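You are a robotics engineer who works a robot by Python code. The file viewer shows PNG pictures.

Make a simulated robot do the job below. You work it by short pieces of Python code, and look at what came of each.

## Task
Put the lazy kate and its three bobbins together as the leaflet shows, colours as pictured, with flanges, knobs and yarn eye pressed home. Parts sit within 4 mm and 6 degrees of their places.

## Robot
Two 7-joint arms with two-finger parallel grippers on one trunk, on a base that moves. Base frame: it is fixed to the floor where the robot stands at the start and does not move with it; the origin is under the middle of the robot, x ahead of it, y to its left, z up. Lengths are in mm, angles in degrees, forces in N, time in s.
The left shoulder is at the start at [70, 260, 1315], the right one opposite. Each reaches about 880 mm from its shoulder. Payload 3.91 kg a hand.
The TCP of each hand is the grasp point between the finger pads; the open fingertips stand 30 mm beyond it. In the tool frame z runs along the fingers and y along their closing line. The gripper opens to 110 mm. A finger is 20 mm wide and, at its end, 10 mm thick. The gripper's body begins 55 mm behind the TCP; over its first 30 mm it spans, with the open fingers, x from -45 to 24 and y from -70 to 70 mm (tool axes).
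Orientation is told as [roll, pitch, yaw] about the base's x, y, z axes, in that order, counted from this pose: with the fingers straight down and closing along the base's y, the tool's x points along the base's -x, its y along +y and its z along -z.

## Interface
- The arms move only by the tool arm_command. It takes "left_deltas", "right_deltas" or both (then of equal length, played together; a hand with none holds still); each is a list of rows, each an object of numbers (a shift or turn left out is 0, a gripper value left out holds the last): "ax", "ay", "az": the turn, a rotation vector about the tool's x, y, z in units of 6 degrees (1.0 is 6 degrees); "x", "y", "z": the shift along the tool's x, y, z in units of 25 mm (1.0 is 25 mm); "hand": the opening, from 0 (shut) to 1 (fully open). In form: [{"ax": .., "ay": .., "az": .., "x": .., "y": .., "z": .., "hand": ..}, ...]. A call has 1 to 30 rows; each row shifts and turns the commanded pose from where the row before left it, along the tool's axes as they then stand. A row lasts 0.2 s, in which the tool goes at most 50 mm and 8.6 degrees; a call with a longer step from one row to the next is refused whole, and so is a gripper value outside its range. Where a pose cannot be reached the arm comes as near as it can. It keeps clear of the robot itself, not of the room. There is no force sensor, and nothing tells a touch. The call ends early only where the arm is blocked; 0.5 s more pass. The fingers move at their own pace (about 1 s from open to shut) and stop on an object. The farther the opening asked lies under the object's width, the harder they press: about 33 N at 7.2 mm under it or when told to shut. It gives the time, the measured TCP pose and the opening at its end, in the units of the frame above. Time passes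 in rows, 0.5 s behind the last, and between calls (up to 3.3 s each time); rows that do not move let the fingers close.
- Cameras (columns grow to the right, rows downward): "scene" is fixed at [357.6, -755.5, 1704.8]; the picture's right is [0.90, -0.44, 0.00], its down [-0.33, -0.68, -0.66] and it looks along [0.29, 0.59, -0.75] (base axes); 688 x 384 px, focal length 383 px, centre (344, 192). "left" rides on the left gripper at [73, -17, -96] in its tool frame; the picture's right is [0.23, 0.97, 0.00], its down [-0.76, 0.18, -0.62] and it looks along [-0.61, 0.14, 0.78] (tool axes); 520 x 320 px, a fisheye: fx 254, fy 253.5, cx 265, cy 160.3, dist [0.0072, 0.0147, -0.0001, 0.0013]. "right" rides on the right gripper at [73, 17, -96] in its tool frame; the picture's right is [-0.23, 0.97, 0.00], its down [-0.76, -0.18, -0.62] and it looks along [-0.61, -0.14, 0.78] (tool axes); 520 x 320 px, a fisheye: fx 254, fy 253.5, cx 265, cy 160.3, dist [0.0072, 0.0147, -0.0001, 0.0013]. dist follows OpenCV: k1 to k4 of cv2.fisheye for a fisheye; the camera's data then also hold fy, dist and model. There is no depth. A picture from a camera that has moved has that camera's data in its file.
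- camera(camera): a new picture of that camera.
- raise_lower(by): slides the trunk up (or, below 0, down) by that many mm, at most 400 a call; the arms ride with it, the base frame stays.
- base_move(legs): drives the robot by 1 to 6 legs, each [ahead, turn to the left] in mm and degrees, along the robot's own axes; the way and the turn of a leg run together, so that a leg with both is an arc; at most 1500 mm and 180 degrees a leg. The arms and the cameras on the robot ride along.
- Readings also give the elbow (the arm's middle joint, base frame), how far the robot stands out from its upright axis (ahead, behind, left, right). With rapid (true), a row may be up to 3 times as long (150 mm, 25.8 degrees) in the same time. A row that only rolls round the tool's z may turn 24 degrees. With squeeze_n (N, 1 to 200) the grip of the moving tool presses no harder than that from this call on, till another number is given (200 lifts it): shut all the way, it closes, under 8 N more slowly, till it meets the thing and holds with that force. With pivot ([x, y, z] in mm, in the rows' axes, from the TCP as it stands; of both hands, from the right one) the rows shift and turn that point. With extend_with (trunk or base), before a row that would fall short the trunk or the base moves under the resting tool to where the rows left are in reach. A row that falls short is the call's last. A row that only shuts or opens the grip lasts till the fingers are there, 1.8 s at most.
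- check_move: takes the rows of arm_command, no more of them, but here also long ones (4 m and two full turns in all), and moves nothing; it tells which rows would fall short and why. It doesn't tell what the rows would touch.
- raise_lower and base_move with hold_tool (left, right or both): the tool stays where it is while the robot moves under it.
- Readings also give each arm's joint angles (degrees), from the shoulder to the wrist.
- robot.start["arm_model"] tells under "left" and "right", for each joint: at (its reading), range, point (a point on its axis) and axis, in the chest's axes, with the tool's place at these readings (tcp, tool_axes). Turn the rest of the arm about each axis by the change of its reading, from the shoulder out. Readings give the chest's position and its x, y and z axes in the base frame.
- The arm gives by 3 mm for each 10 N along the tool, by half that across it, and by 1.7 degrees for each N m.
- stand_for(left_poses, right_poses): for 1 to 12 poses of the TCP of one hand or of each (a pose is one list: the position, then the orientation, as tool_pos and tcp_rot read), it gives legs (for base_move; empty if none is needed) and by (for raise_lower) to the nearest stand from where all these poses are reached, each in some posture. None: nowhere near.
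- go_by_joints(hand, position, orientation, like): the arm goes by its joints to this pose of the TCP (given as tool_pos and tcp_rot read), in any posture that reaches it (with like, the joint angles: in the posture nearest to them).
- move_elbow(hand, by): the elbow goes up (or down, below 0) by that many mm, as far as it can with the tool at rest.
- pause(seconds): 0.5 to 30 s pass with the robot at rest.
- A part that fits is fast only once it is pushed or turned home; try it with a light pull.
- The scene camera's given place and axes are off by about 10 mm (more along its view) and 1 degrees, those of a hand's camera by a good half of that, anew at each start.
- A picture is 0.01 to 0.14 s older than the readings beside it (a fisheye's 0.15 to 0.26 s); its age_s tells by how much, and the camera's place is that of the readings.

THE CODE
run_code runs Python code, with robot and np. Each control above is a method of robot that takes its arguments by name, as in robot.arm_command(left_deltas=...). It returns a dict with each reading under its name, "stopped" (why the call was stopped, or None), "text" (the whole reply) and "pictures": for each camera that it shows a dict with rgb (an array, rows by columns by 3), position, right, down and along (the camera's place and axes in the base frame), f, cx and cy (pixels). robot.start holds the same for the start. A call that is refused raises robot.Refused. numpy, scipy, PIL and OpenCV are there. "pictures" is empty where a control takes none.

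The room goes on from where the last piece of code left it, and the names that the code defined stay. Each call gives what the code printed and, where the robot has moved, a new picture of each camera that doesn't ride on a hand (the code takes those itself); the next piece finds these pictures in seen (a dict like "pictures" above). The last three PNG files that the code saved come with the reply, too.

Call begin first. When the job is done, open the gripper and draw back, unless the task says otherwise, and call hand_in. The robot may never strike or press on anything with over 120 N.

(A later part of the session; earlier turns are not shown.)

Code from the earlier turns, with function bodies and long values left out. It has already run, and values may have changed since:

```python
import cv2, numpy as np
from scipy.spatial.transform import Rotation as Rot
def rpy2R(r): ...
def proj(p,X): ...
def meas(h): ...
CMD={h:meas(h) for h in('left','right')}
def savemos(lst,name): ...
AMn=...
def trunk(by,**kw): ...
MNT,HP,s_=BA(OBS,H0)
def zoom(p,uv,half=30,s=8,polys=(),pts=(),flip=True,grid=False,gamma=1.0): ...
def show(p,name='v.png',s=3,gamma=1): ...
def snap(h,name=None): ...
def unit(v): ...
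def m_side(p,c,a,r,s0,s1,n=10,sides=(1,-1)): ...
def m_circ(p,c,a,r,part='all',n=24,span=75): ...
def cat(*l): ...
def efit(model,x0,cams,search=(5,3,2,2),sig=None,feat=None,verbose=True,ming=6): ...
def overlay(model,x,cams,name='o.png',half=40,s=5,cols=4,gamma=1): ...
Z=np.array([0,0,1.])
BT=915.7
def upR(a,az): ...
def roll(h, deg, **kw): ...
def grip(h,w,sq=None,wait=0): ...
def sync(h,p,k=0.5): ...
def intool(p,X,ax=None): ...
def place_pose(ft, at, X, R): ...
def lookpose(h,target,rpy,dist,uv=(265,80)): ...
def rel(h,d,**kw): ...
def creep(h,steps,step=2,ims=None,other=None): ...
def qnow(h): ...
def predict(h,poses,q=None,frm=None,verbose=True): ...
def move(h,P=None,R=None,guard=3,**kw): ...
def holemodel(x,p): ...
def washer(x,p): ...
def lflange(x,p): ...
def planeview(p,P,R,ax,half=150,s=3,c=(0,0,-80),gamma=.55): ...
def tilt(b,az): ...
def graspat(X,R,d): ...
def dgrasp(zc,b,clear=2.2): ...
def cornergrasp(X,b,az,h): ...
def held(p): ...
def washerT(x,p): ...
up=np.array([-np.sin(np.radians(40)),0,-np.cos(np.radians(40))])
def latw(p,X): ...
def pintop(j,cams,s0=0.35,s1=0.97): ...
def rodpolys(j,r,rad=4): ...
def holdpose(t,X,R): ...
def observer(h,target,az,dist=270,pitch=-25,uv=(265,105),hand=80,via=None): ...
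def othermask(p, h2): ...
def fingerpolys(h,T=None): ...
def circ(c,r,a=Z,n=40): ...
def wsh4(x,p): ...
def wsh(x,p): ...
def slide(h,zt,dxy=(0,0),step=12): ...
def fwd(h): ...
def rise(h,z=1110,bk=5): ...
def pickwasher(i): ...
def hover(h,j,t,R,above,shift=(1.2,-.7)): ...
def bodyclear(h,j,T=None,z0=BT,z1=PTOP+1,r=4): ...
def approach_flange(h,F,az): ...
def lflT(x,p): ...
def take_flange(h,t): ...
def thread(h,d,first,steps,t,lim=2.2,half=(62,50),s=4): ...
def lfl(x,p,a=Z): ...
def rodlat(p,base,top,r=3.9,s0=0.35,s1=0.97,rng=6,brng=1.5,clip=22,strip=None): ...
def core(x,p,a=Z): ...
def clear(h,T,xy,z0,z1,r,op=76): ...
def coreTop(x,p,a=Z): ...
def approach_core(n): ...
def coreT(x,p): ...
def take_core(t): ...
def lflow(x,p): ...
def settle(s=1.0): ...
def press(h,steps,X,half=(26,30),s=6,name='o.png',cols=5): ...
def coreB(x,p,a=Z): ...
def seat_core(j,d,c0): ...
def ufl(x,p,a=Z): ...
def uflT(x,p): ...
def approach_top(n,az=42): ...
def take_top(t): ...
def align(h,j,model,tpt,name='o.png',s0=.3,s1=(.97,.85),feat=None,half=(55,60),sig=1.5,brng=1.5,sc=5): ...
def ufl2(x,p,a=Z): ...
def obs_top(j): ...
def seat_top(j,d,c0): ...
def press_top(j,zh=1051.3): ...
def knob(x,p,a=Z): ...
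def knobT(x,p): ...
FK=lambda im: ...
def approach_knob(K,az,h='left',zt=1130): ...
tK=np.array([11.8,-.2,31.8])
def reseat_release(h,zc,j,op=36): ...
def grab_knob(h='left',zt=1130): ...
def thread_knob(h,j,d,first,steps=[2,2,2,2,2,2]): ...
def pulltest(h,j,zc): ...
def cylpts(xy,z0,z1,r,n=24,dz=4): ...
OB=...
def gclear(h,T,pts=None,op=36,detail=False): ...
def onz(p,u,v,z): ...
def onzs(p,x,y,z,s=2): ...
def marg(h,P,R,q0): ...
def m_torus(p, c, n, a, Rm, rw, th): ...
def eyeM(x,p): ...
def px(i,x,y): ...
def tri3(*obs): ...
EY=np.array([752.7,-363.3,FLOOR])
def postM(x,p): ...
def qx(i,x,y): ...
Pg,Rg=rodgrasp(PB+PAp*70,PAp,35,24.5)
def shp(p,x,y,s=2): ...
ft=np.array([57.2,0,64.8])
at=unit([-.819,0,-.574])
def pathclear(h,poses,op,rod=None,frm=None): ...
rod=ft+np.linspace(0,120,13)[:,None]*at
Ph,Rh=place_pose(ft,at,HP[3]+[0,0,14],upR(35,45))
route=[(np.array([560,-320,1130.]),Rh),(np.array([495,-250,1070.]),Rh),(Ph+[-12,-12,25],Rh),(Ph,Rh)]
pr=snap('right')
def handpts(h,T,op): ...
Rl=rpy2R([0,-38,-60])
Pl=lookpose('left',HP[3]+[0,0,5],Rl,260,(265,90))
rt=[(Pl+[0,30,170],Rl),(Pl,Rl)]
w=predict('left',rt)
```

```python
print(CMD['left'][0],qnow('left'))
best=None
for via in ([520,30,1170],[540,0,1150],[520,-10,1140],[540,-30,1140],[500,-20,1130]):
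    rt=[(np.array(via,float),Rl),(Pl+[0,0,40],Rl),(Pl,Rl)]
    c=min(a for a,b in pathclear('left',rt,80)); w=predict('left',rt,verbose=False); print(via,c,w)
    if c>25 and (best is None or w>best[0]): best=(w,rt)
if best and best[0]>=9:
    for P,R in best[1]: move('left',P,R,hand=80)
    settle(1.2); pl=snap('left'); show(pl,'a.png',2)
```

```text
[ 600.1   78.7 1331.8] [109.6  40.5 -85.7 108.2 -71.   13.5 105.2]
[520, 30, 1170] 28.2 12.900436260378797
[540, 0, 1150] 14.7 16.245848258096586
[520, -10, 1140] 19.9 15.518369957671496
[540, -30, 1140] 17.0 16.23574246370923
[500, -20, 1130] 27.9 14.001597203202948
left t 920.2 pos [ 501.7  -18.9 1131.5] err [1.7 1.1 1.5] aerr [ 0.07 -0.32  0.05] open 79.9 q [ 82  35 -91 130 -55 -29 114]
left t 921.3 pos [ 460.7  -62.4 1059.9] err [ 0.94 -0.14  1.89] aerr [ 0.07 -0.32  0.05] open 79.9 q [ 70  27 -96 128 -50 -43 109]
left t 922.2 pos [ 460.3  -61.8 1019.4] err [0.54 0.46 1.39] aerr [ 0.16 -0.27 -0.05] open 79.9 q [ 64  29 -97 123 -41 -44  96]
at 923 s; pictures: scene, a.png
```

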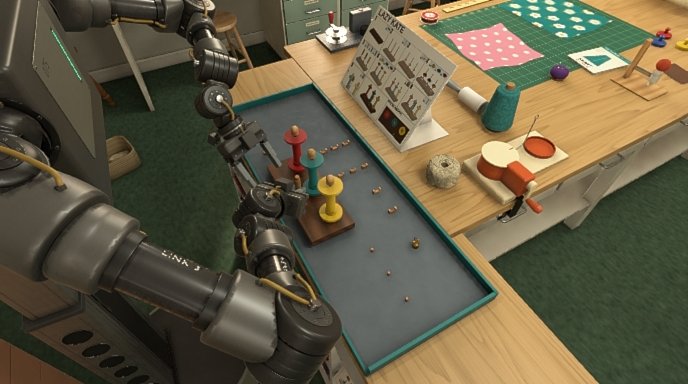

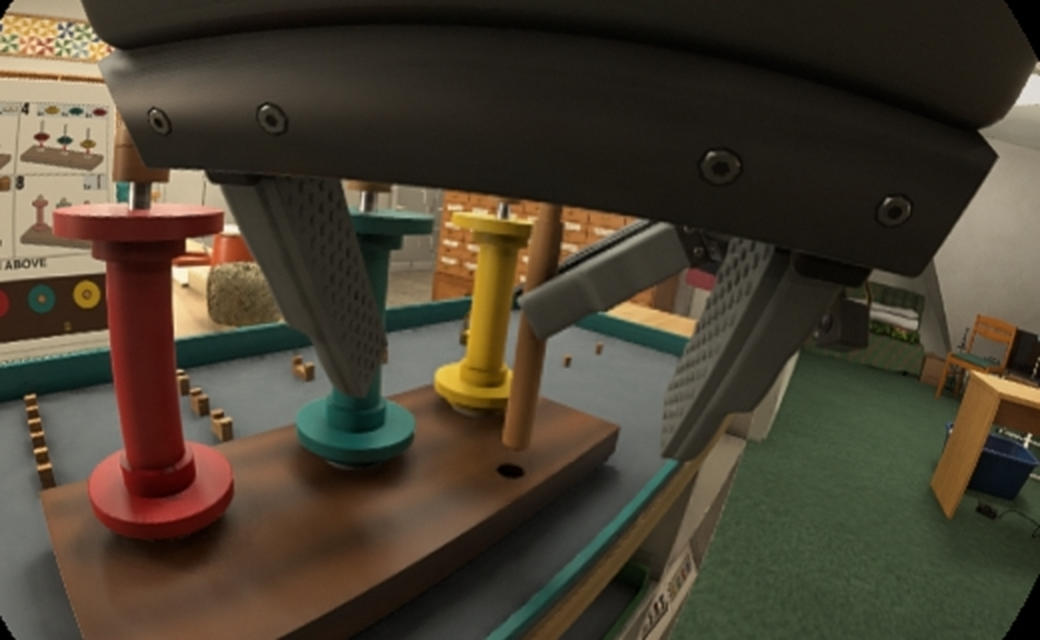

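```python
rel('right',[0,0,-7],step=3,hold=2); settle(1.2)
def vpost(x,p):
    c=x[:3]; a=unit([x[3],x[4],1]); r=x[5]
    return cat(m_side(p,c,a,r,3,52,14),m_side(p,c,a,r,92,107,4),m_circ(p,c,a,r-.5,'near',14,60))
def measpost():
    pl=othermask(snap('left'),'right'); pr=snap('right'); Pt,Rt=pr['T']; c=Pt+Rt@ft; a=Rt@at; cs=[]
    for p in (pl,pr):
        hx=efit(holemodel,HP[3][:2],[p],search=(2.5,1.5),sig=[1.5,1.5],verbose=False)
        q=dict(p); q['position']=p['position']+np.r_[HP[3][:2]-hx,0]; cs.append(q); print(' hole seen off by',hx-HP[3][:2])
    x=efit(vpost,np.r_[c,a[:2]/a[2],6.9],cs,search=(3,2,1.5),sig=[2,2,2,.03,.03,.2])
    overlay(lambda x,p:cat(vpost(x,p),holemodel(HP[3],p)),x,cs,half=(45,110),s=4,gamma=.8)
    savemos([[zoom(p,proj(p,HP[3]+[0,0,6]),(30,26),12,[[a-t*.5,a+t*.5] for a,t in zip(*cat(vpost(x,p),holemodel(HP[3],p)))],gamma=.7) for p in cs]],'a.png')
    print('bottom-hole',x[:3]-HP[3],'pred',c-HP[3],'lean deg',np.degrees(x[3:5]),'pred',np.degrees(a[:2]/a[2])); return x,cs
xv,cs=measpost()
```

```text
right t 924.5 pos [ 509.9 -172.1 1008.4] err [-0.66  0.41  0.62] aerr [-0.03  0.13 -0.08] open 12.1 q [  56   40 -107  120   11  -44   63]
 hole seen off by [-0.54  0.65]
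 hole seen off by [-0.34  0.5 ]
fit [ 523.58 -157.87  924.05    0.     -0.      6.94] n [43, 36] med px 0.25
bottom-hole [-0.74  0.07  8.38] pred [-0.52  0.9   7.8 ] lean deg [ 0.13 -0.25] pred [0.22 0.04]
at 926 s; pictures: scene, o.png, a.png
```

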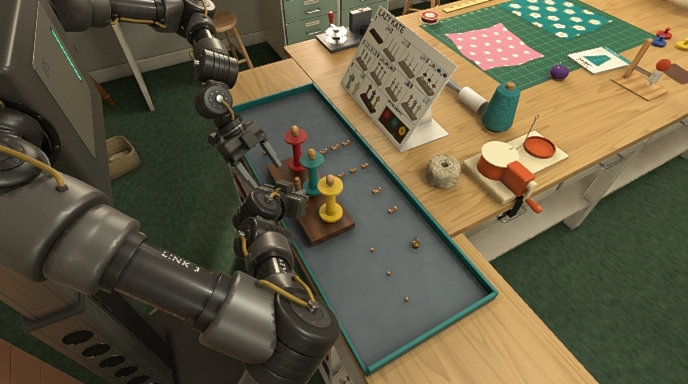

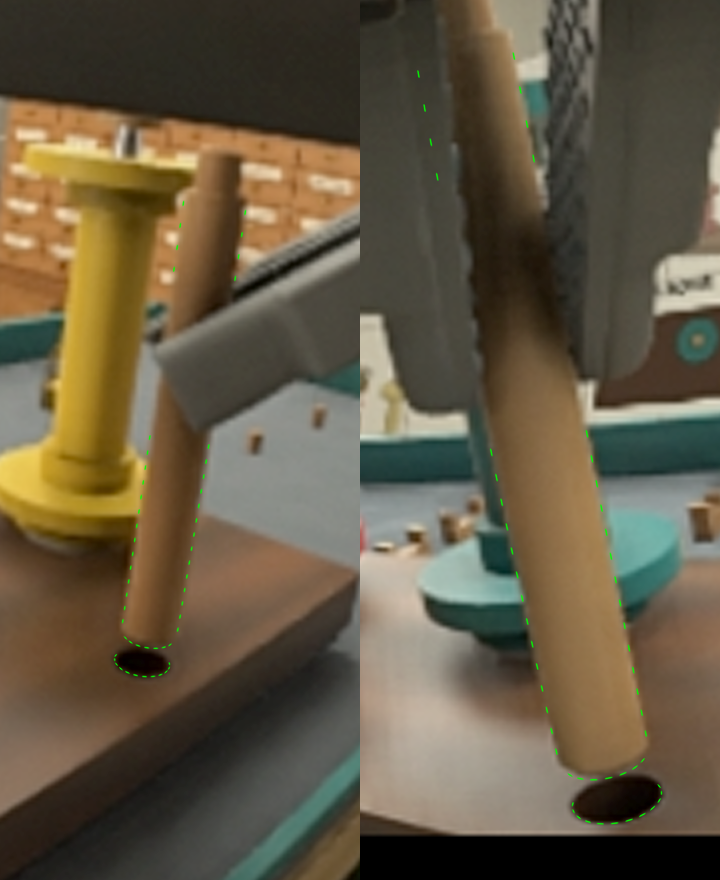

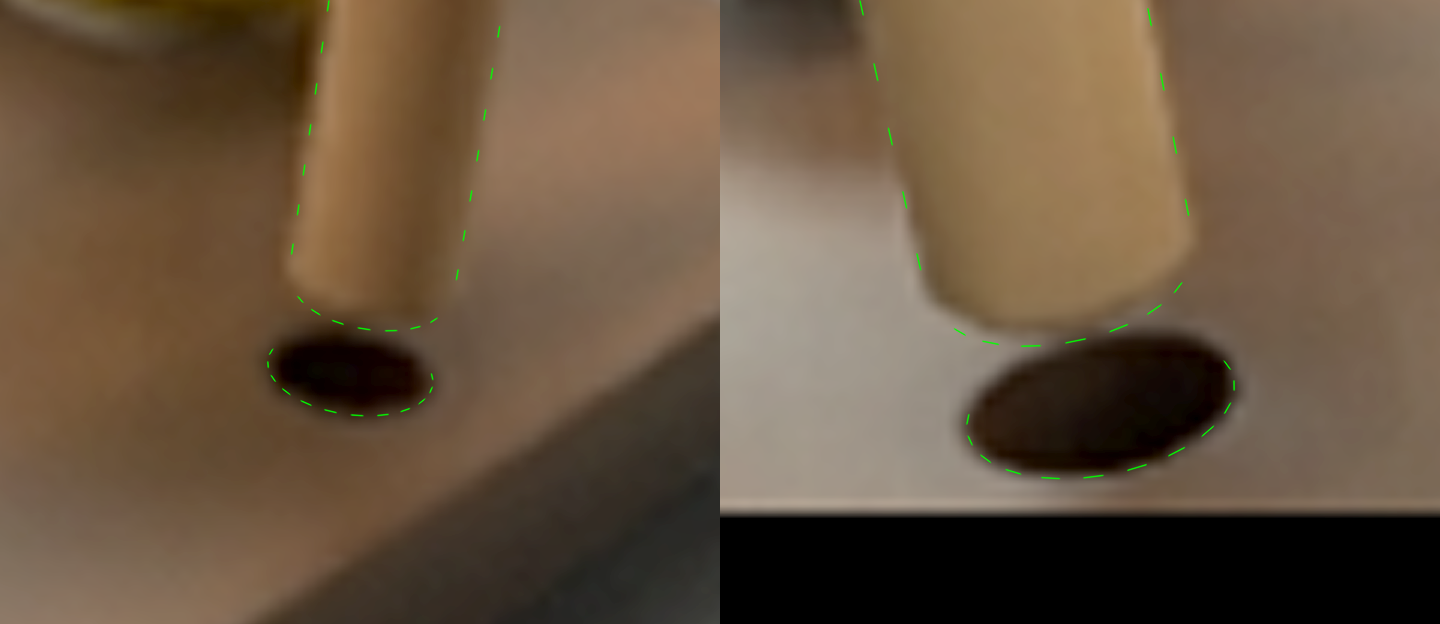

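```python
rel('right',[.6,-.1,-5],step=2.5,hold=2); ims=[]
for dz in [2.5,2.5,2.5,4,4,3,2,2]:
    creep('right',[dz],step=2,ims=ims,other='left')
    if meas('right')[0][2]-CMD['right'][0][2]>2.8: print('LAG'); break
uv=proj(ims[0],HP[3]+[0,0,10])
savemos([[zoom(p,uv,(18,28),6,gamma=.8) for p in ims[-8:]]],'o.png')
print('bottom cmd',(CMD['right'][0]+CMD['right'][1]@ft)[2]-BT)
```

```text
right t 926.8 pos [ 510.6 -170.4 1002.8] err [-0.56  2.21  0.02] aerr [-0.03  0.13 -0.08] open 12.1 q [  55   40 -107  119   12  -43   62]
cmd z 1000.3 err [-0.27  0.95 -0.3 ] aerr [-0.05  0.13 -0.13] open 12.1
cmd z 997.8 err [-1.12  1.05  0.78] aerr [-0.01  0.13 -0.12] open 12.1
cmd z 995.3 err [-0.82  1.81  0.32] aerr [-0.1   0.13 -0.12] open 12.1
cmd z 991.3 err [-0.01  1.23  0.71] aerr [-0.05  0.12 -0.22] open 12.1
cmd z 987.3 err [-1.23  1.55  0.15] aerr [-0.05  0.13 -0.18] open 12.1
cmd z 984.3 err [-0.45  1.88  1.79] aerr [-0.08  0.12 -0.16] open 12.1
cmd z 982.3 err [0.15 0.93 0.24] aerr [-0.09  0.06 -0.16] open 12.1
cmd z 980.3 err [0.77 2.   0.4 ] aerr [-0.08  0.11 -0.19] open 12.1
bottom cmd -19.478562463114486
at 934 s; pictures: scene, o.png
```

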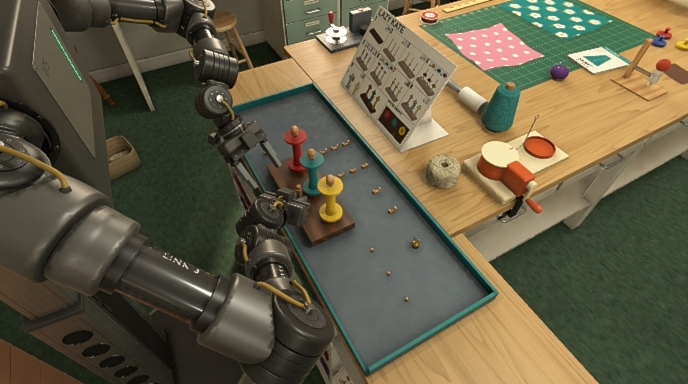

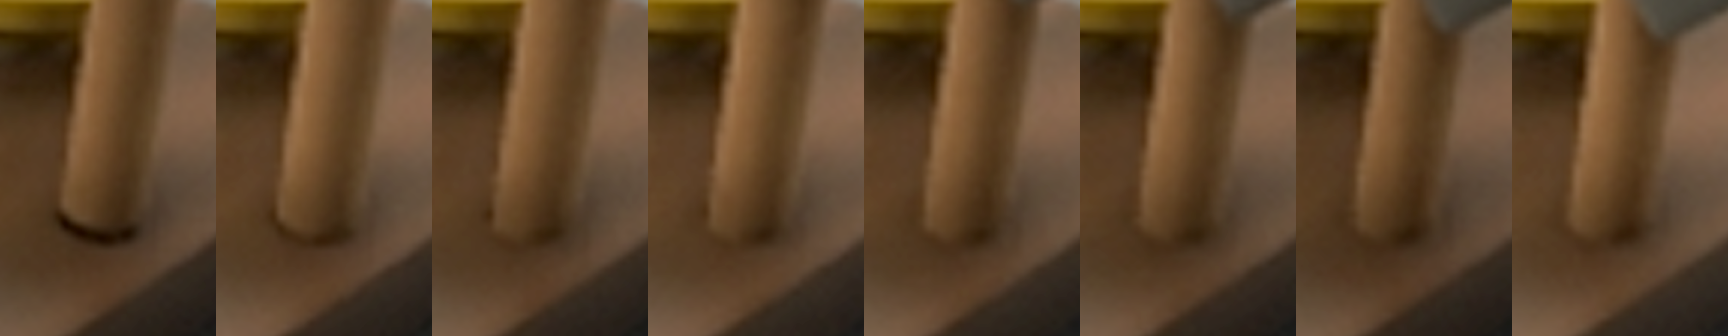

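```python
ims=[]
for dz in [1.5]*6:
    creep('right',[dz],step=1.5,ims=ims,other='left')
    if meas('right')[0][2]-CMD['right'][0][2]>4: print('LAG'); break
uv=proj(ims[0],HP[3]+[0,0,50])
savemos([[zoom(p,uv,(30,75),5,gamma=.8) for p in ims[-6:]]],'o.png')
print('bottom meas',(meas('right')[0]+meas('right')[1]@ft)[2]-BT)
```

```text
cmd z 978.8 err [0.05 1.75 1.3 ] aerr [-0.03  0.15 -0.07] open 12.1
cmd z 977.3 err [0.07 0.74 2.27] aerr [ 0.05 -0.05 -0.2 ] open 12.1
cmd z 975.8 err [-0.46  0.41  4.39] aerr [ 0.14 -0.13 -0.23] open 12.1
cmd z 974.3 err [-0.56  0.3   5.84] aerr [ 0.17 -0.16 -0.24] open 12.1
LAG
bottom meas -20.08768343072927
at 936 s; pictures: scene, o.png
```

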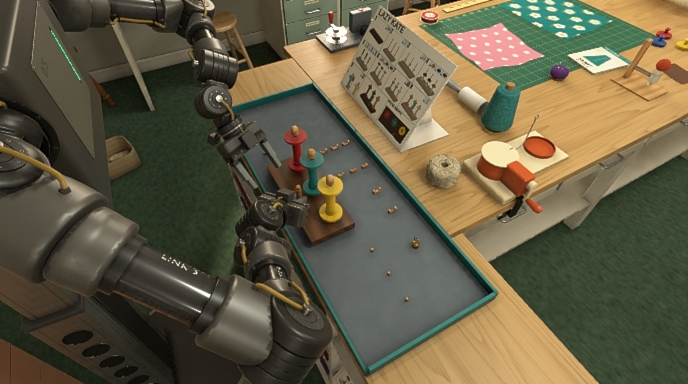

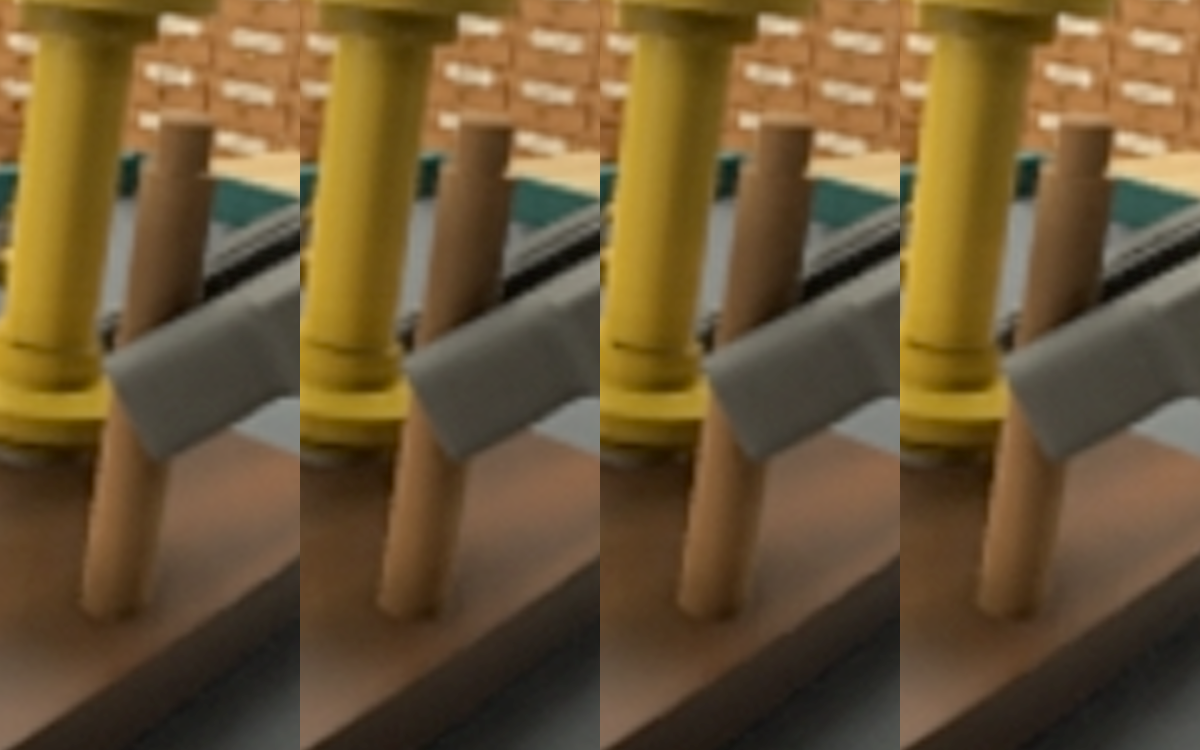

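```python
P=CMD['right'][0]; move('right',[P[0],P[1]+.5,979.3],step=2,hold=2,tol=25)
grip('right',30,wait=1)
P,R=CMD['right']; f=unit(np.r_[R[:2,2],0])
rt=[(P-f*35+[0,0,15],R),(np.array([490,-260,1080.]),R),(np.array([600,-340,1110.]),tilt(40,58))]
print(pathclear('right',rt,30)); predict('right',rt)
move('right',rt[0][0],step=10,hold=2); settle(.6); pr=snap('right'); pl=snap('left')
def vpost2(x,p):
    c=np.r_[x[:2],BT]; a=unit([x[2],x[3],1]); H=x[4]
    return cat(m_side(p,c,a,6.95,4,H-13,22),m_side(p,c,a,5,H-8.5,H-1.5,4),m_circ(p,c+a*H,a,4.6,'far' if p['position'][2]>BT+H else 'near',12,50))
xq=efit(vpost2,np.r_[HP[3][:2],0,0,101],[pl,pr],search=(3,2,1.5),sig=[1,1,.02,.02,3]); print(np.degrees(xq[2:4]))
overlay(vpost2,xq,[pl,pr],half=(45,110),s=4,gamma=.8)
```

```text
right t 937.5 pos [ 512.1 -172.5  979.8] err [ 0.94 -0.39  0.5 ] aerr [-0.11  0.05 -0.34] open 12.1 q [  53   39 -108  115   14  -40   60]
right opening 29.5 pos [ 510.3 -171.7  979.3] err [-0.86  0.41  0.  ] 
[(26.8, None), (32.2, None), (60.5, None)]
 pred [ 486.4  -196.85  994.3 ] [  50.   44. -106.  122.   16.  -41.   55.] worst margin 22
 pred [ 490. -260. 1080.] [  60.   59. -101.  134.   -1.  -39.   69.] worst margin 10
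 pred [ 600. -340. 1110.] [  84.   57. -100.  109.  -37.   -2.   80.] worst margin 20
right t 939.9 pos [ 486.  -195.6  995.6] err [-0.4   1.25  1.3 ] aerr [-0.03  0.13 -0.08] open 29.5 q [  52   44 -109  122   18  -42   56]
fit [ 524.66 -157.47   -0.01   -0.    100.81] n [58, 57] med px 0.22
[-0.41 -0.02]
at 940 s; pictures: scene, o.png
```

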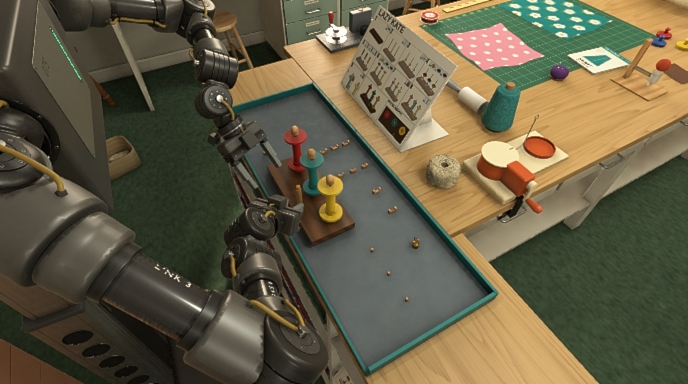

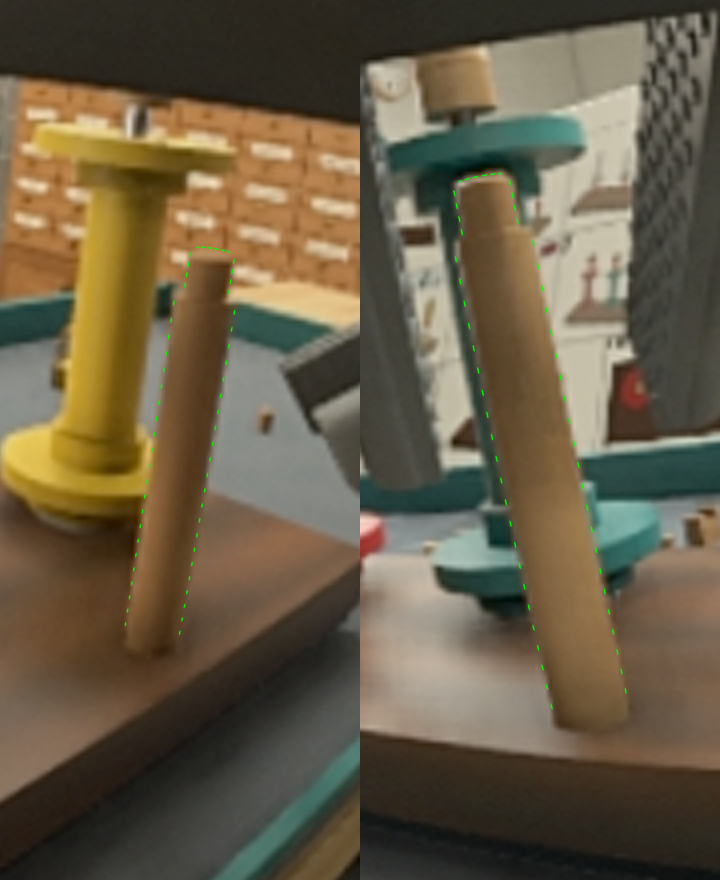

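```python
OBb=OB.copy(); POSTP=cylpts(HP[3],BT,BT+101,7.2); ETOP=BT+101
RE=tilt(40,58); Pg,RE,tF=cornergrasp(EY+[0,0,12],40,58,9.8)
Pp=holdpose(tK,np.r_[HP[3][:2],ETOP-10],RE); print(Pg,Pp,[gclear('right',(Pp+[0,0,z],RE),op=28) for z in (0,10,20,30,50,80)])
OB=np.vstack([OBb,POSTP])
rt=[(np.array([500,-270,1075.]),CMD['right'][1]),(np.array([600,-345,1090.]),RE),(Pg+[0,0,110],RE),(Pg+[0,0,42],RE)]
print(pathclear('right',rt,30)); predict('right',rt+[(Pg,RE)])
for P,R in rt[:-1]: move('right',P,R,hand=34)
move('right',*rt[-1],hold=2,step=15); settle(.8); p0=snap('right'); sync('right',p0,.6)
def eyeF(x,p): return eyeM(np.r_[x[:4],8.6,25.6,8.85,1.42],p)
x=efit(eyeF,np.r_[EY,np.radians(3.5)],[p0],search=(3,2,1.5),sig=[1.5,1.5,.5,.1],feat=FK); print(x[:3]-EY,np.degrees(x[3]))
overlay(eyeF,x,[p0],half=(70,55),s=6)
```

```text
[ 746.54 -373.16  919.41] [ 518.11 -167.5  1038.65] [20.6, 20.6, 20.6, 20.7, 30.6, 45.6]
[(20.3, None), (56.6, None), (80.3, None), (151.5, None)]
 pred [ 500. -270. 1075.] [  62.   60. -103.  132.   -0.  -36.   69.] worst margin 12
 pred [ 600. -345. 1090.] [  82.   57. -101.  108.  -34.   -2.   78.] worst margin 22
 pred [ 746.54 -373.16 1029.41] [  77.   38. -101.   62.  -33.   20.   63.] worst margin 46
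 pred [ 746.54 -373.16  961.41] [  70.   32. -102.   50.  -28.   24.   59.] worst margin 45
 pred [ 746.54 -373.16  919.41] [  66.   27. -103.   39.  -25.   29.   57.] worst margin 37
right t 941.8 pos [ 498.6 -268.7 1075.7] err [-1.4  1.3  0.7] aerr [ 0.04  0.06 -0.18] open 33.5 q [  65   59 -108  132    2  -36   69]
right t 943.7 pos [ 599.5 -343.7 1090.3] err [-0.5  1.3  0.3] aerr [-0.37 -0.22 -0.22] open 33.5 q [  87   56 -110  109  -30   -3   80]
right t 945.4 pos [ 743.8 -373.9 1031.5] err [-2.74 -0.74  2.09] aerr [-0.29 -0.27 -0.12] open 33.5 q [  81   38 -111   64  -26   22   70]
right t 947.6 pos [ 745.  -372.7  963.7] err [-1.54  0.46  2.29] aerr [-0.41 -0.28 -0.28] open 33.5 q [  73   33 -111   53  -21   25   67]
fit [ 753.87 -362.55  886.22    0.06] n [56] med px 0.17
[ 1.17  0.75 -1.58] 3.6459021014789057
at 948 s; pictures: scene, o.png
```

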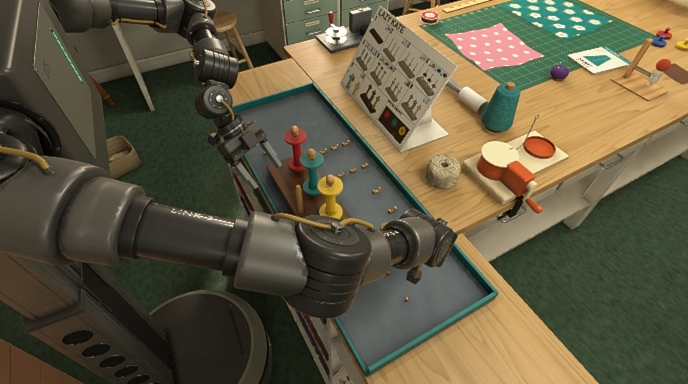

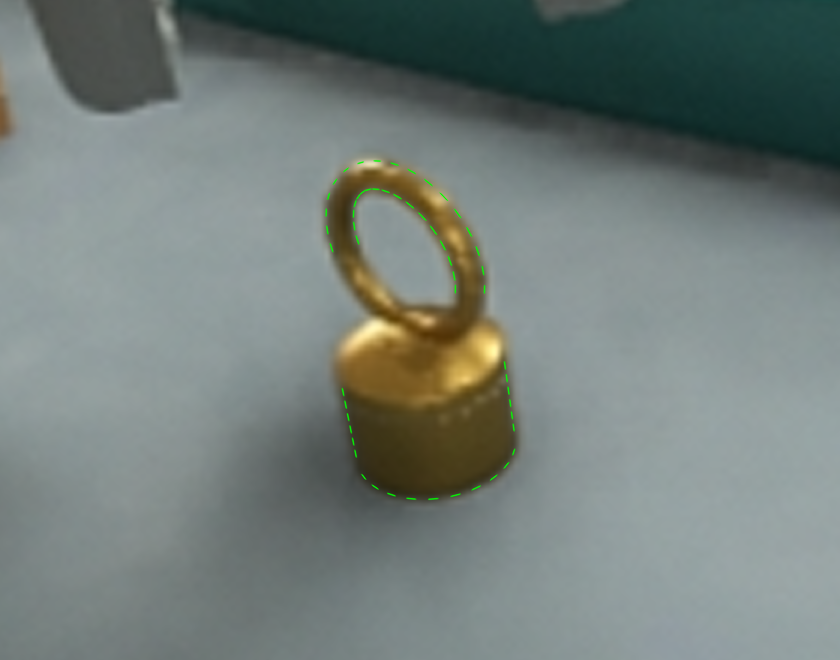

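```python
move('right',Pg+[0,0,12],RE,step=10,hold=2); settle(.6); p=snap('right'); sync('right',p,.4)
x=efit(eyeF,np.r_[EY,np.radians(3.5)],[p],search=(3,2,1.5),sig=[1.5,1.5,.5,.1],feat=FK); print(intool(p,x[:3])+up*12,np.degrees(x[3]))
move('right',Pg,RE,step=4,hold=2); settle(.6); p1=snap('right')
x=efit(eyeF,np.r_[EY,np.radians(3.5)],[p1],search=(3,2,1.5),sig=[1.5,1.5,.5,.1],feat=FK); print(intool(p1,x[:3]),np.degrees(x[3]))
overlay(eyeF,x,[p1],half=(70,65),s=6)
```

```text
right t 949.9 pos [ 746.8 -372.8  932.1] err [0.26 0.36 0.69] aerr [-0.33 -0.34 -0.29] open 33.5 q [  69   30 -110   46  -19   27   65]
fit [ 754.48 -362.39  887.74    0.06] n [56] med px 0.15
[11.27 -1.06 33.25] 3.3934206867385464
right t 951.9 pos [ 745.8 -372.5  918.9] err [-0.74  0.66 -0.51] aerr [-0.09  0.24 -0.17] open 33.5 q [  68   28 -111   42  -19   30   65]
fit [ 753.14 -362.55  886.33    0.06] n [56] med px 0.27
[10.87 -1.21 33.21] 3.6300668701984935
at 953 s; pictures: scene, o.png
```

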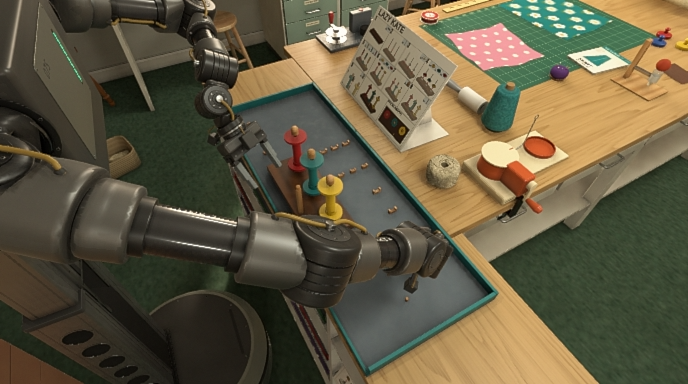

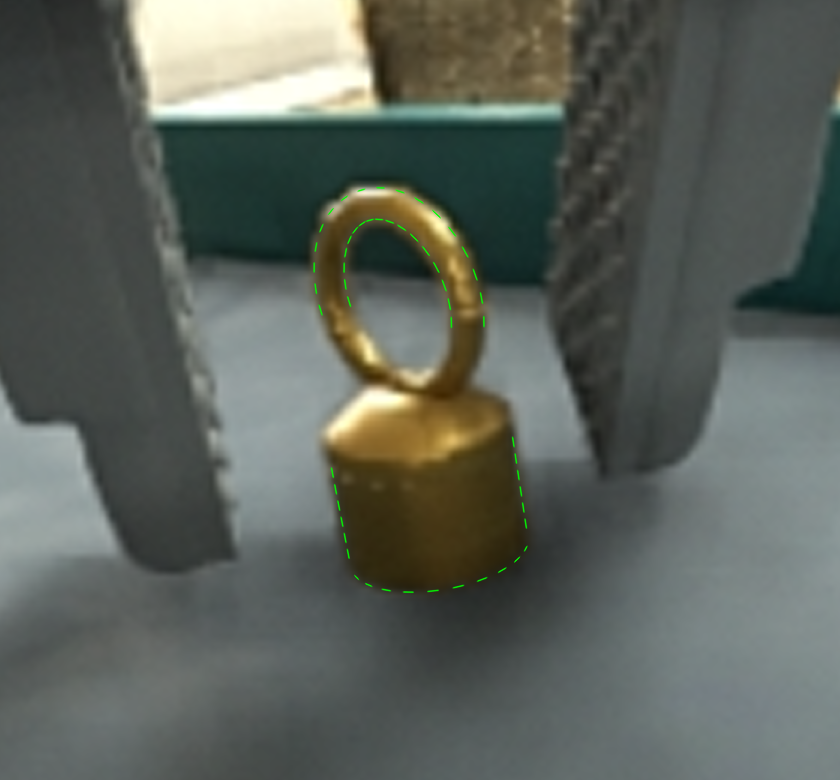

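```python
rel('right',-1.0*RE[:,1],step=1,hold=2,verbose=False)
grip('right',0,sq=200,wait=3); p2=snap('right')
rel('right',[0,0,8],step=3,hold=1,verbose=False); rel('right',[0,0,20],step=7,hold=2); settle(.5); p3=snap('right')
def eyeT(x,p):
    # in the tool frame: x = bottom centre, tilt, side lean, ring azimuth (base sense, for the planned hand turn)
    c=x[:3]; a=unit([-np.sin(x[3]),x[4],-np.cos(x[3])]); n=RE.T@np.array([np.cos(x[5]),np.sin(x[5]),0]); n=unit(n-a*(n@a))
    return cat(m_side(p,c,a,8.6,1.5,10,6),m_circ(p,c,a,8.6,'near',20,70),m_torus(p,c+a*25.6,n,a,8.85,1.42,np.linspace(-110,110,19)))
for p in (p2,p3):
    xt=efit(eyeT,np.r_[11,0,32.5,np.radians(40),0,np.radians(3.5)],[held(p)],search=(3,2,1.5),sig=[1,1,1,.05,.05,.15],feat=FK); print(xt[:3],np.degrees(xt[3:]))
overlay(eyeT,xt,[held(p2),held(p3)],half=(55,55),s=6)
```

```text
right opening 16.6 pos [ 747.6 -374.4  920. ] err [ 0.21 -0.71  0.59] 
right t 956.6 pos [ 746.7 -374.4  947.7] err [-0.69 -0.71  0.29] aerr [ 0.08  0.13 -0.27] open 16.6 q [  71   30 -113   48  -18   28   68]
fit [10.89 -0.34 34.03  0.69  0.01  0.08] n [37] med px 0.25
[10.89 -0.34 34.03] [39.58  0.41  4.71]
fit [12.51  0.21 29.65  0.68  0.    0.05] n [28] med px 0.3
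[12.51  0.21 29.65] [39.18  0.16  2.59]
at 957 s; pictures: scene, o.png
```

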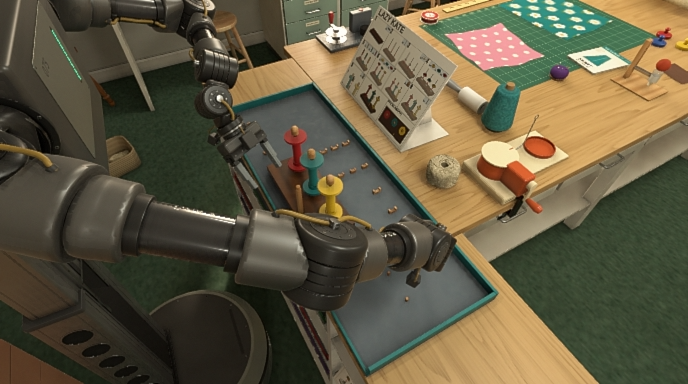

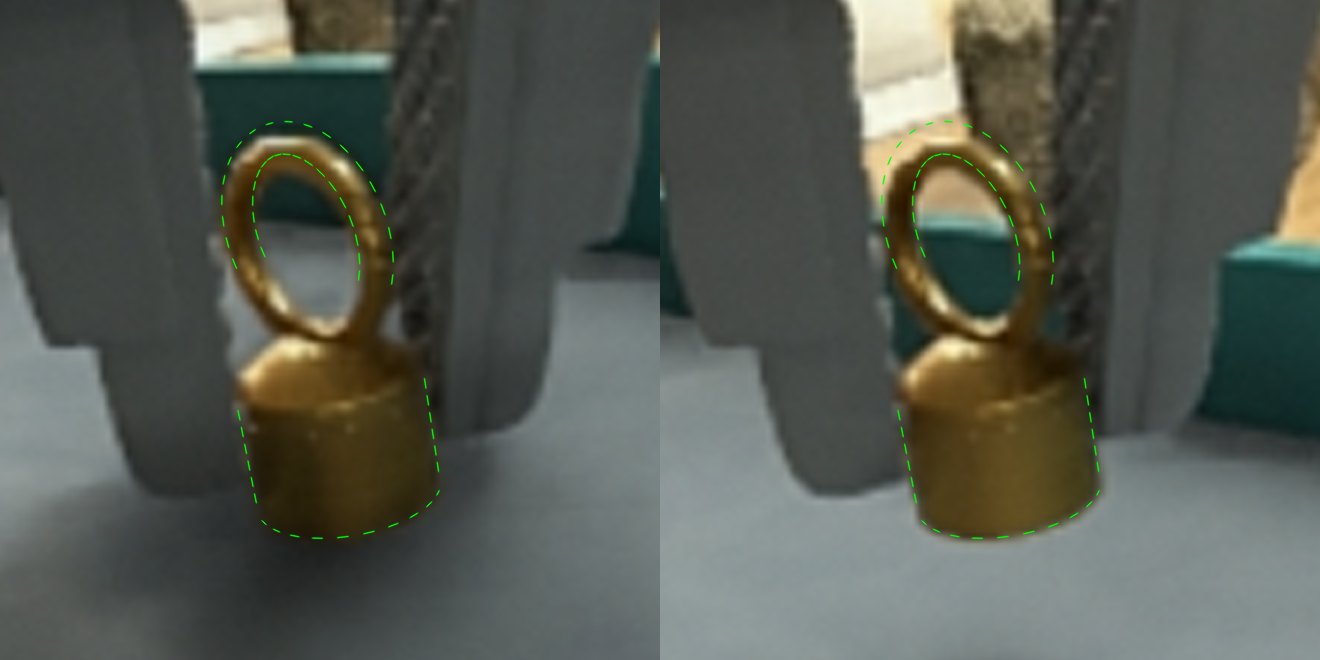

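```python
tE=np.array([11.2,-.2,33.0]); QT=np.r_[HP[3][:2]+[-.3,.3],ETOP]
Ph=holdpose(tE,QT+[0,0,13],RE); print(Ph)
rtR=[(Pg+[-20,0,150],RE),(np.array([580,-340,1095.]),RE),(np.array([505,-250,1085.]),RE),(Ph+[-6,-10,18],RE),(Ph,RE)]
rodE=tE+np.array([0,18,36])[:,None]*up
print(pathclear('right',rtR,17,rodE)); predict('right',rtR)
for az,pit,dist,v in ((-55,-42,250,105),(-60,-42,250,105),(-60,-48,250,110),(-65,-45,250,110),(-50,-45,240,110)):
    R=rpy2R([0,pit,az]); P=lookpose('left',QT+[0,0,5],R,dist,(265,v)); print(az,pit,P,pathclear('left',[(P,R)],80),gclear('left',(P,R),handpts('right',(Ph,RE),30),op=80),predict('left',[(P,R)],verbose=False))
```

```text
[ 517.15 -168.25 1062.18]
[(148.8, 183), (82.6, 99), (45.4, 56), (28.7, 31), (15.5, 15)]
 pred [ 726.54 -373.16 1069.41] [  83.   42. -106.   73.  -32.   18.   70.] worst margin 38
 pred [ 580. -340. 1095.] [  81.   58. -100.  112.  -35.   -5.   79.] worst margin 32
 pred [ 505. -250. 1085.] [  76.   51. -100.  128.  -36.  -26.   91.] worst margin 16
 pred [ 511.15 -178.25 1080.18] [ 76.  38. -99. 125. -40. -32.  99.] worst margin 17
 pred [ 517.15 -168.25 1062.18] [ 73.  37. -99. 122. -38. -33.  96.] worst margin 22
-55 -42 [ 447.84  -66.57 1093.13] [(44.6, None)] 61.4 9.368064565093903
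-60 -42 [ 456.06  -60.27 1093.13] [(44.6, None)] 66.3 11.30384842505805
-60 -48 [ 451.21  -53.8  1075.7 ] [(44.6, None)] 71.2 11.671742187396632
-65 -45 [ 461.8   -50.57 1082.24] [(39.9, None)] 72.2 13.858577213226766
-50 -45 [ 443.06  -76.9  1079.13] [(44.6, None)] 56.8 9.934631809955278
at 957 s; pictures: none, as the robot has not moved
```

```python
Rl=rpy2R([0,-45,-60]); Pl=lookpose('left',QT+[0,0,5],Rl,245,(265,108)); move('left',Pl,Rl,hand=80)
for P,R in rtR[:-1]: move('right',P,R)
move('right',Ph,RE,hold=2,step=8); settle(1.2); pr=snap('right'); sync('right',pr,.6); pl=snap('left')
savemos([[zoom(p,proj(p,QT+[0,0,12]),(55,75),5,gamma=.8,pts=[QT]) for p in (pr,pl)]],'o.png')
```

```text
left t 958.3 pos [ 457.5  -61.2 1084.4] err [ 1.38 -0.67  1.91] aerr [ 0.12 -0.01 -0.13] open 79.9 q [ 68  32 -93 132 -42 -45 101]
right t 959.7 pos [ 724.8 -374.2 1069.3] err [-1.74 -1.04 -0.11] aerr [ 0.12  0.19 -0.21] open 16.6 q [  86   42 -111   74  -28   18   73]
right t 961.1 pos [ 578.8 -339.2 1094.6] err [-1.2  0.8 -0.4] aerr [ 0.12  0.19 -0.21] open 16.6 q [  87   57 -110  113  -30   -5   81]
right t 962.3 pos [ 505.2 -250.3 1085.7] err [ 0.2 -0.3  0.7] aerr [ 0.17  0.08 -0.27] open 16.6 q [  84   50 -111  128  -29  -26   92]
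right t 963.5 pos [ 510.3 -178.5 1081.3] err [-0.85 -0.25  1.12] aerr [ 0.17  0.08 -0.27] open 16.6 q [  84   37 -110  126  -32  -32  101]
right t 964.7 pos [ 516.4 -169.1 1063.7] err [-0.75 -0.85  1.52] aerr [ 0.17  0.08 -0.07] open 16.6 q [  81   35 -110  122  -30  -32   98]
at 966 s; pictures: scene, o.png
```

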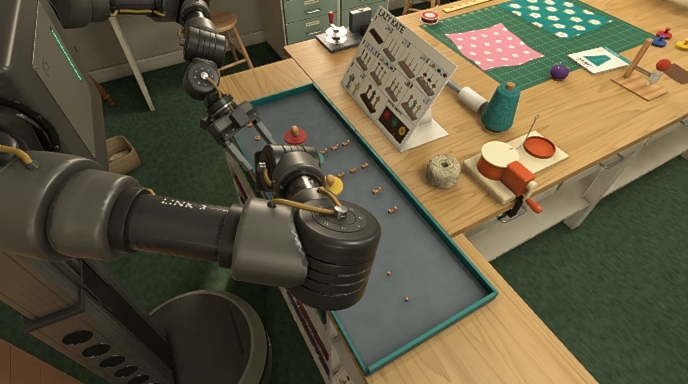

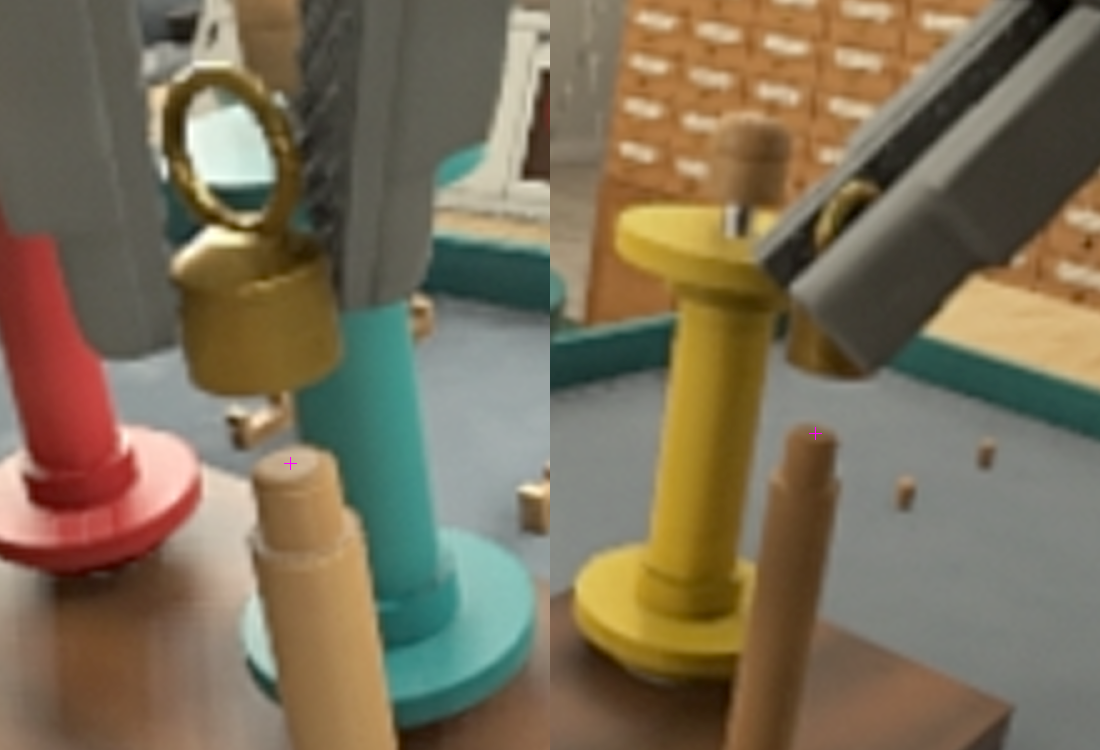

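```python
def ptop(x,p):
    c=x[:3]; return cat(m_side(p,c,Z,6.95,-36,-13,10),m_side(p,c,Z,5,-8.5,-2,5),m_circ(p,c,Z,4.4,'far',10,45))
def capM(x,p):
    c=x[:3]
    if p['h']=='right': return cat(m_side(p,c,Z,8.7,1,9,6),m_circ(p,c,Z,8.7,'near',20,70))
    X,T=m_side(p,c,Z,8.7,.5,3,4); X2,T2=m_side(p,c,Z,8.7,3,9,5); w=np.cross(Z,unit(p['position']-c)); f=unit(np.r_[RE[:2,2],0]); k=(X2-c)@f>0
    return cat((X[(X-c)@f>0],T[(X-c)@f>0]),(X2[k],T2[k]),m_circ(p,c,Z,8.7,'near',24,80))
def aligneye():
    pr=snap('right'); pl=othermask(snap('left'),'right'); c0=pr['T'][0]+pr['T'][1]@tE; W=[];offs=[];ims=[]
    for p in (pr,pl):
        a=efit(ptop,QT,[p],search=(3,2,1.5),sig=[1.5,1.5,1],verbose=False); b=efit(capM,c0,[p],search=(3,2,1.5),sig=[1.2,1.2,1],verbose=False)
        w=latw(p,QT); W.append(w[:2]); offs.append(w@(a-b)); print(p['h'],'post',a-QT,'cap',b-c0,'need %.2f'%offs[-1])
        X,T=cat(ptop(a,p),capM(b,p)); ims.append(zoom(p,proj(p,QT+[0,0,0]),(32,42) if p is pr else (20,26.25),10 if p is pr else 16,[[u-t*.5,u+t*.5] for u,t in zip(X,T)],gamma=.8))
    savemos([ims],'o.png'); d=np.linalg.solve(np.array(W),np.array(offs)); print('shift',d,'height',c0[2]-ETOP); return d
rel('right',[0,0,-7],step=3,hold=2); settle(1.2); d=aligneye()
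```

```text
right t 967.0 pos [ 516.5 -166.9 1056.6] err [-0.05  1.37  0.66] aerr [ 0.05  0.09 -0.1 ] open 16.6 q [  80   35 -110  122  -29  -32   97]
right post [-1.14 -0.86  0.71] cap [-0.29 -0.17 -0.11] need -0.73
left post [ 0.72 -0.64 -0.4 ] cap [-0.48 -0.69  0.43] need 0.79
shift [0.95 0.03] height 7.283746494141383
at 968 s; pictures: scene, o.png
```

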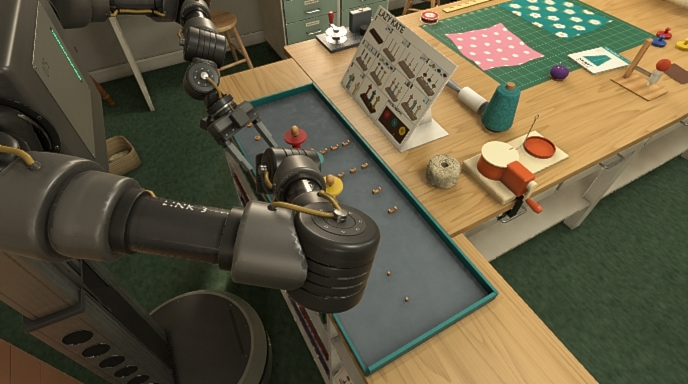

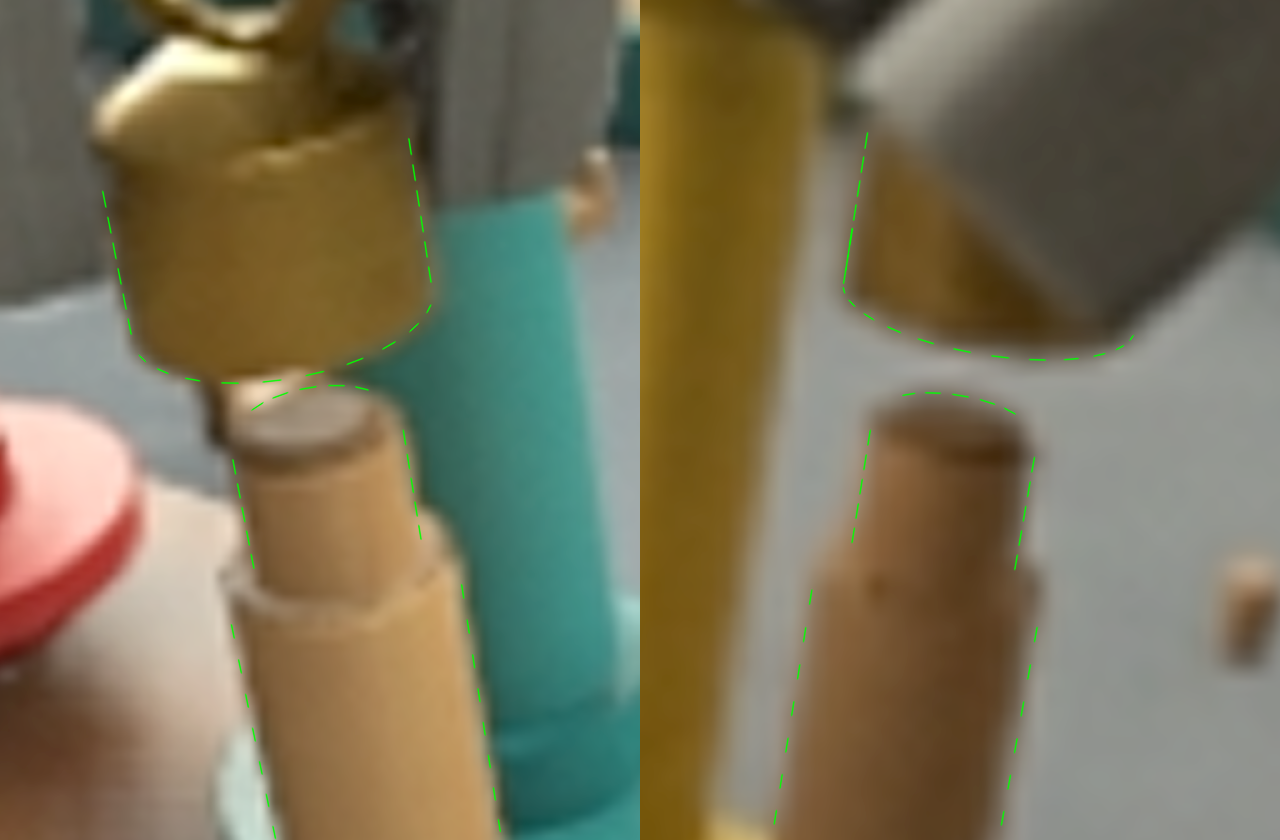

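```python
pr=snap('right'); c0=pr['T'][0]+pr['T'][1]@tE
x=efit(eyeF,np.r_[c0,np.radians(3.8)],[pr],search=(2,1.5,1),sig=[.7,.7,.5,.15]); print('ring az',np.degrees(x[3]))
overlay(eyeF,x,[pr],name='a.png',half=(40,50),s=7)
rel('right',[d[0],d[1],-4.5],step=2.5,hold=2); ims=[]; ok=True
for dz in [2,2,2,2,2,1.5]:
    creep('right',[dz],step=1.5,ims=ims,other='left')
    if meas('right')[0][2]-CMD['right'][0][2]>3.2: print('LAG'); ok=False; break
uv=proj(ims[0],QT+[0,0,0])
savemos([[zoom(p,uv,(20,34),7,gamma=.8) for p in ims[-6:]]],'o.png')
print('cap bottom cmd',(CMD['right'][0]+CMD['right'][1]@tE)[2]-ETOP)
```

```text
fit [ 523.8  -156.19 1023.28    0.05] n [38] med px 0.22
ring az 3.0116197100702706
right t 969.1 pos [ 517.8 -167.7 1051.9] err [0.29 0.54 0.46] aerr [ 0.05  0.09 -0.2 ] open 16.6 q [  79   35 -110  121  -29  -32   96]
cmd z 1049.4 err [ 0.35 -0.43 -0.56] aerr [ 0.08  0.03 -0.18] open 16.6
cmd z 1047.4 err [-0.85  0.74  1.24] aerr [ 0.08  0.12 -0.08] open 16.6
cmd z 1045.4 err [-0.1   0.15  0.27] aerr [ 0.08  0.06 -0.13] open 16.6
cmd z 1043.4 err [-0.08  0.71  0.31] aerr [ 0.05  0.12 -0.11] open 16.6
cmd z 1041.4 err [-0.86  0.46  0.09] aerr [ 0.1   0.07 -0.12] open 16.6
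cmd z 1039.9 err [ 0.3   0.09 -0.09] aerr [ 0.08  0.17 -0.22] open 16.6
cap bottom cmd -9.241461461023391
at 974 s; pictures: scene, a.png, o.png
```

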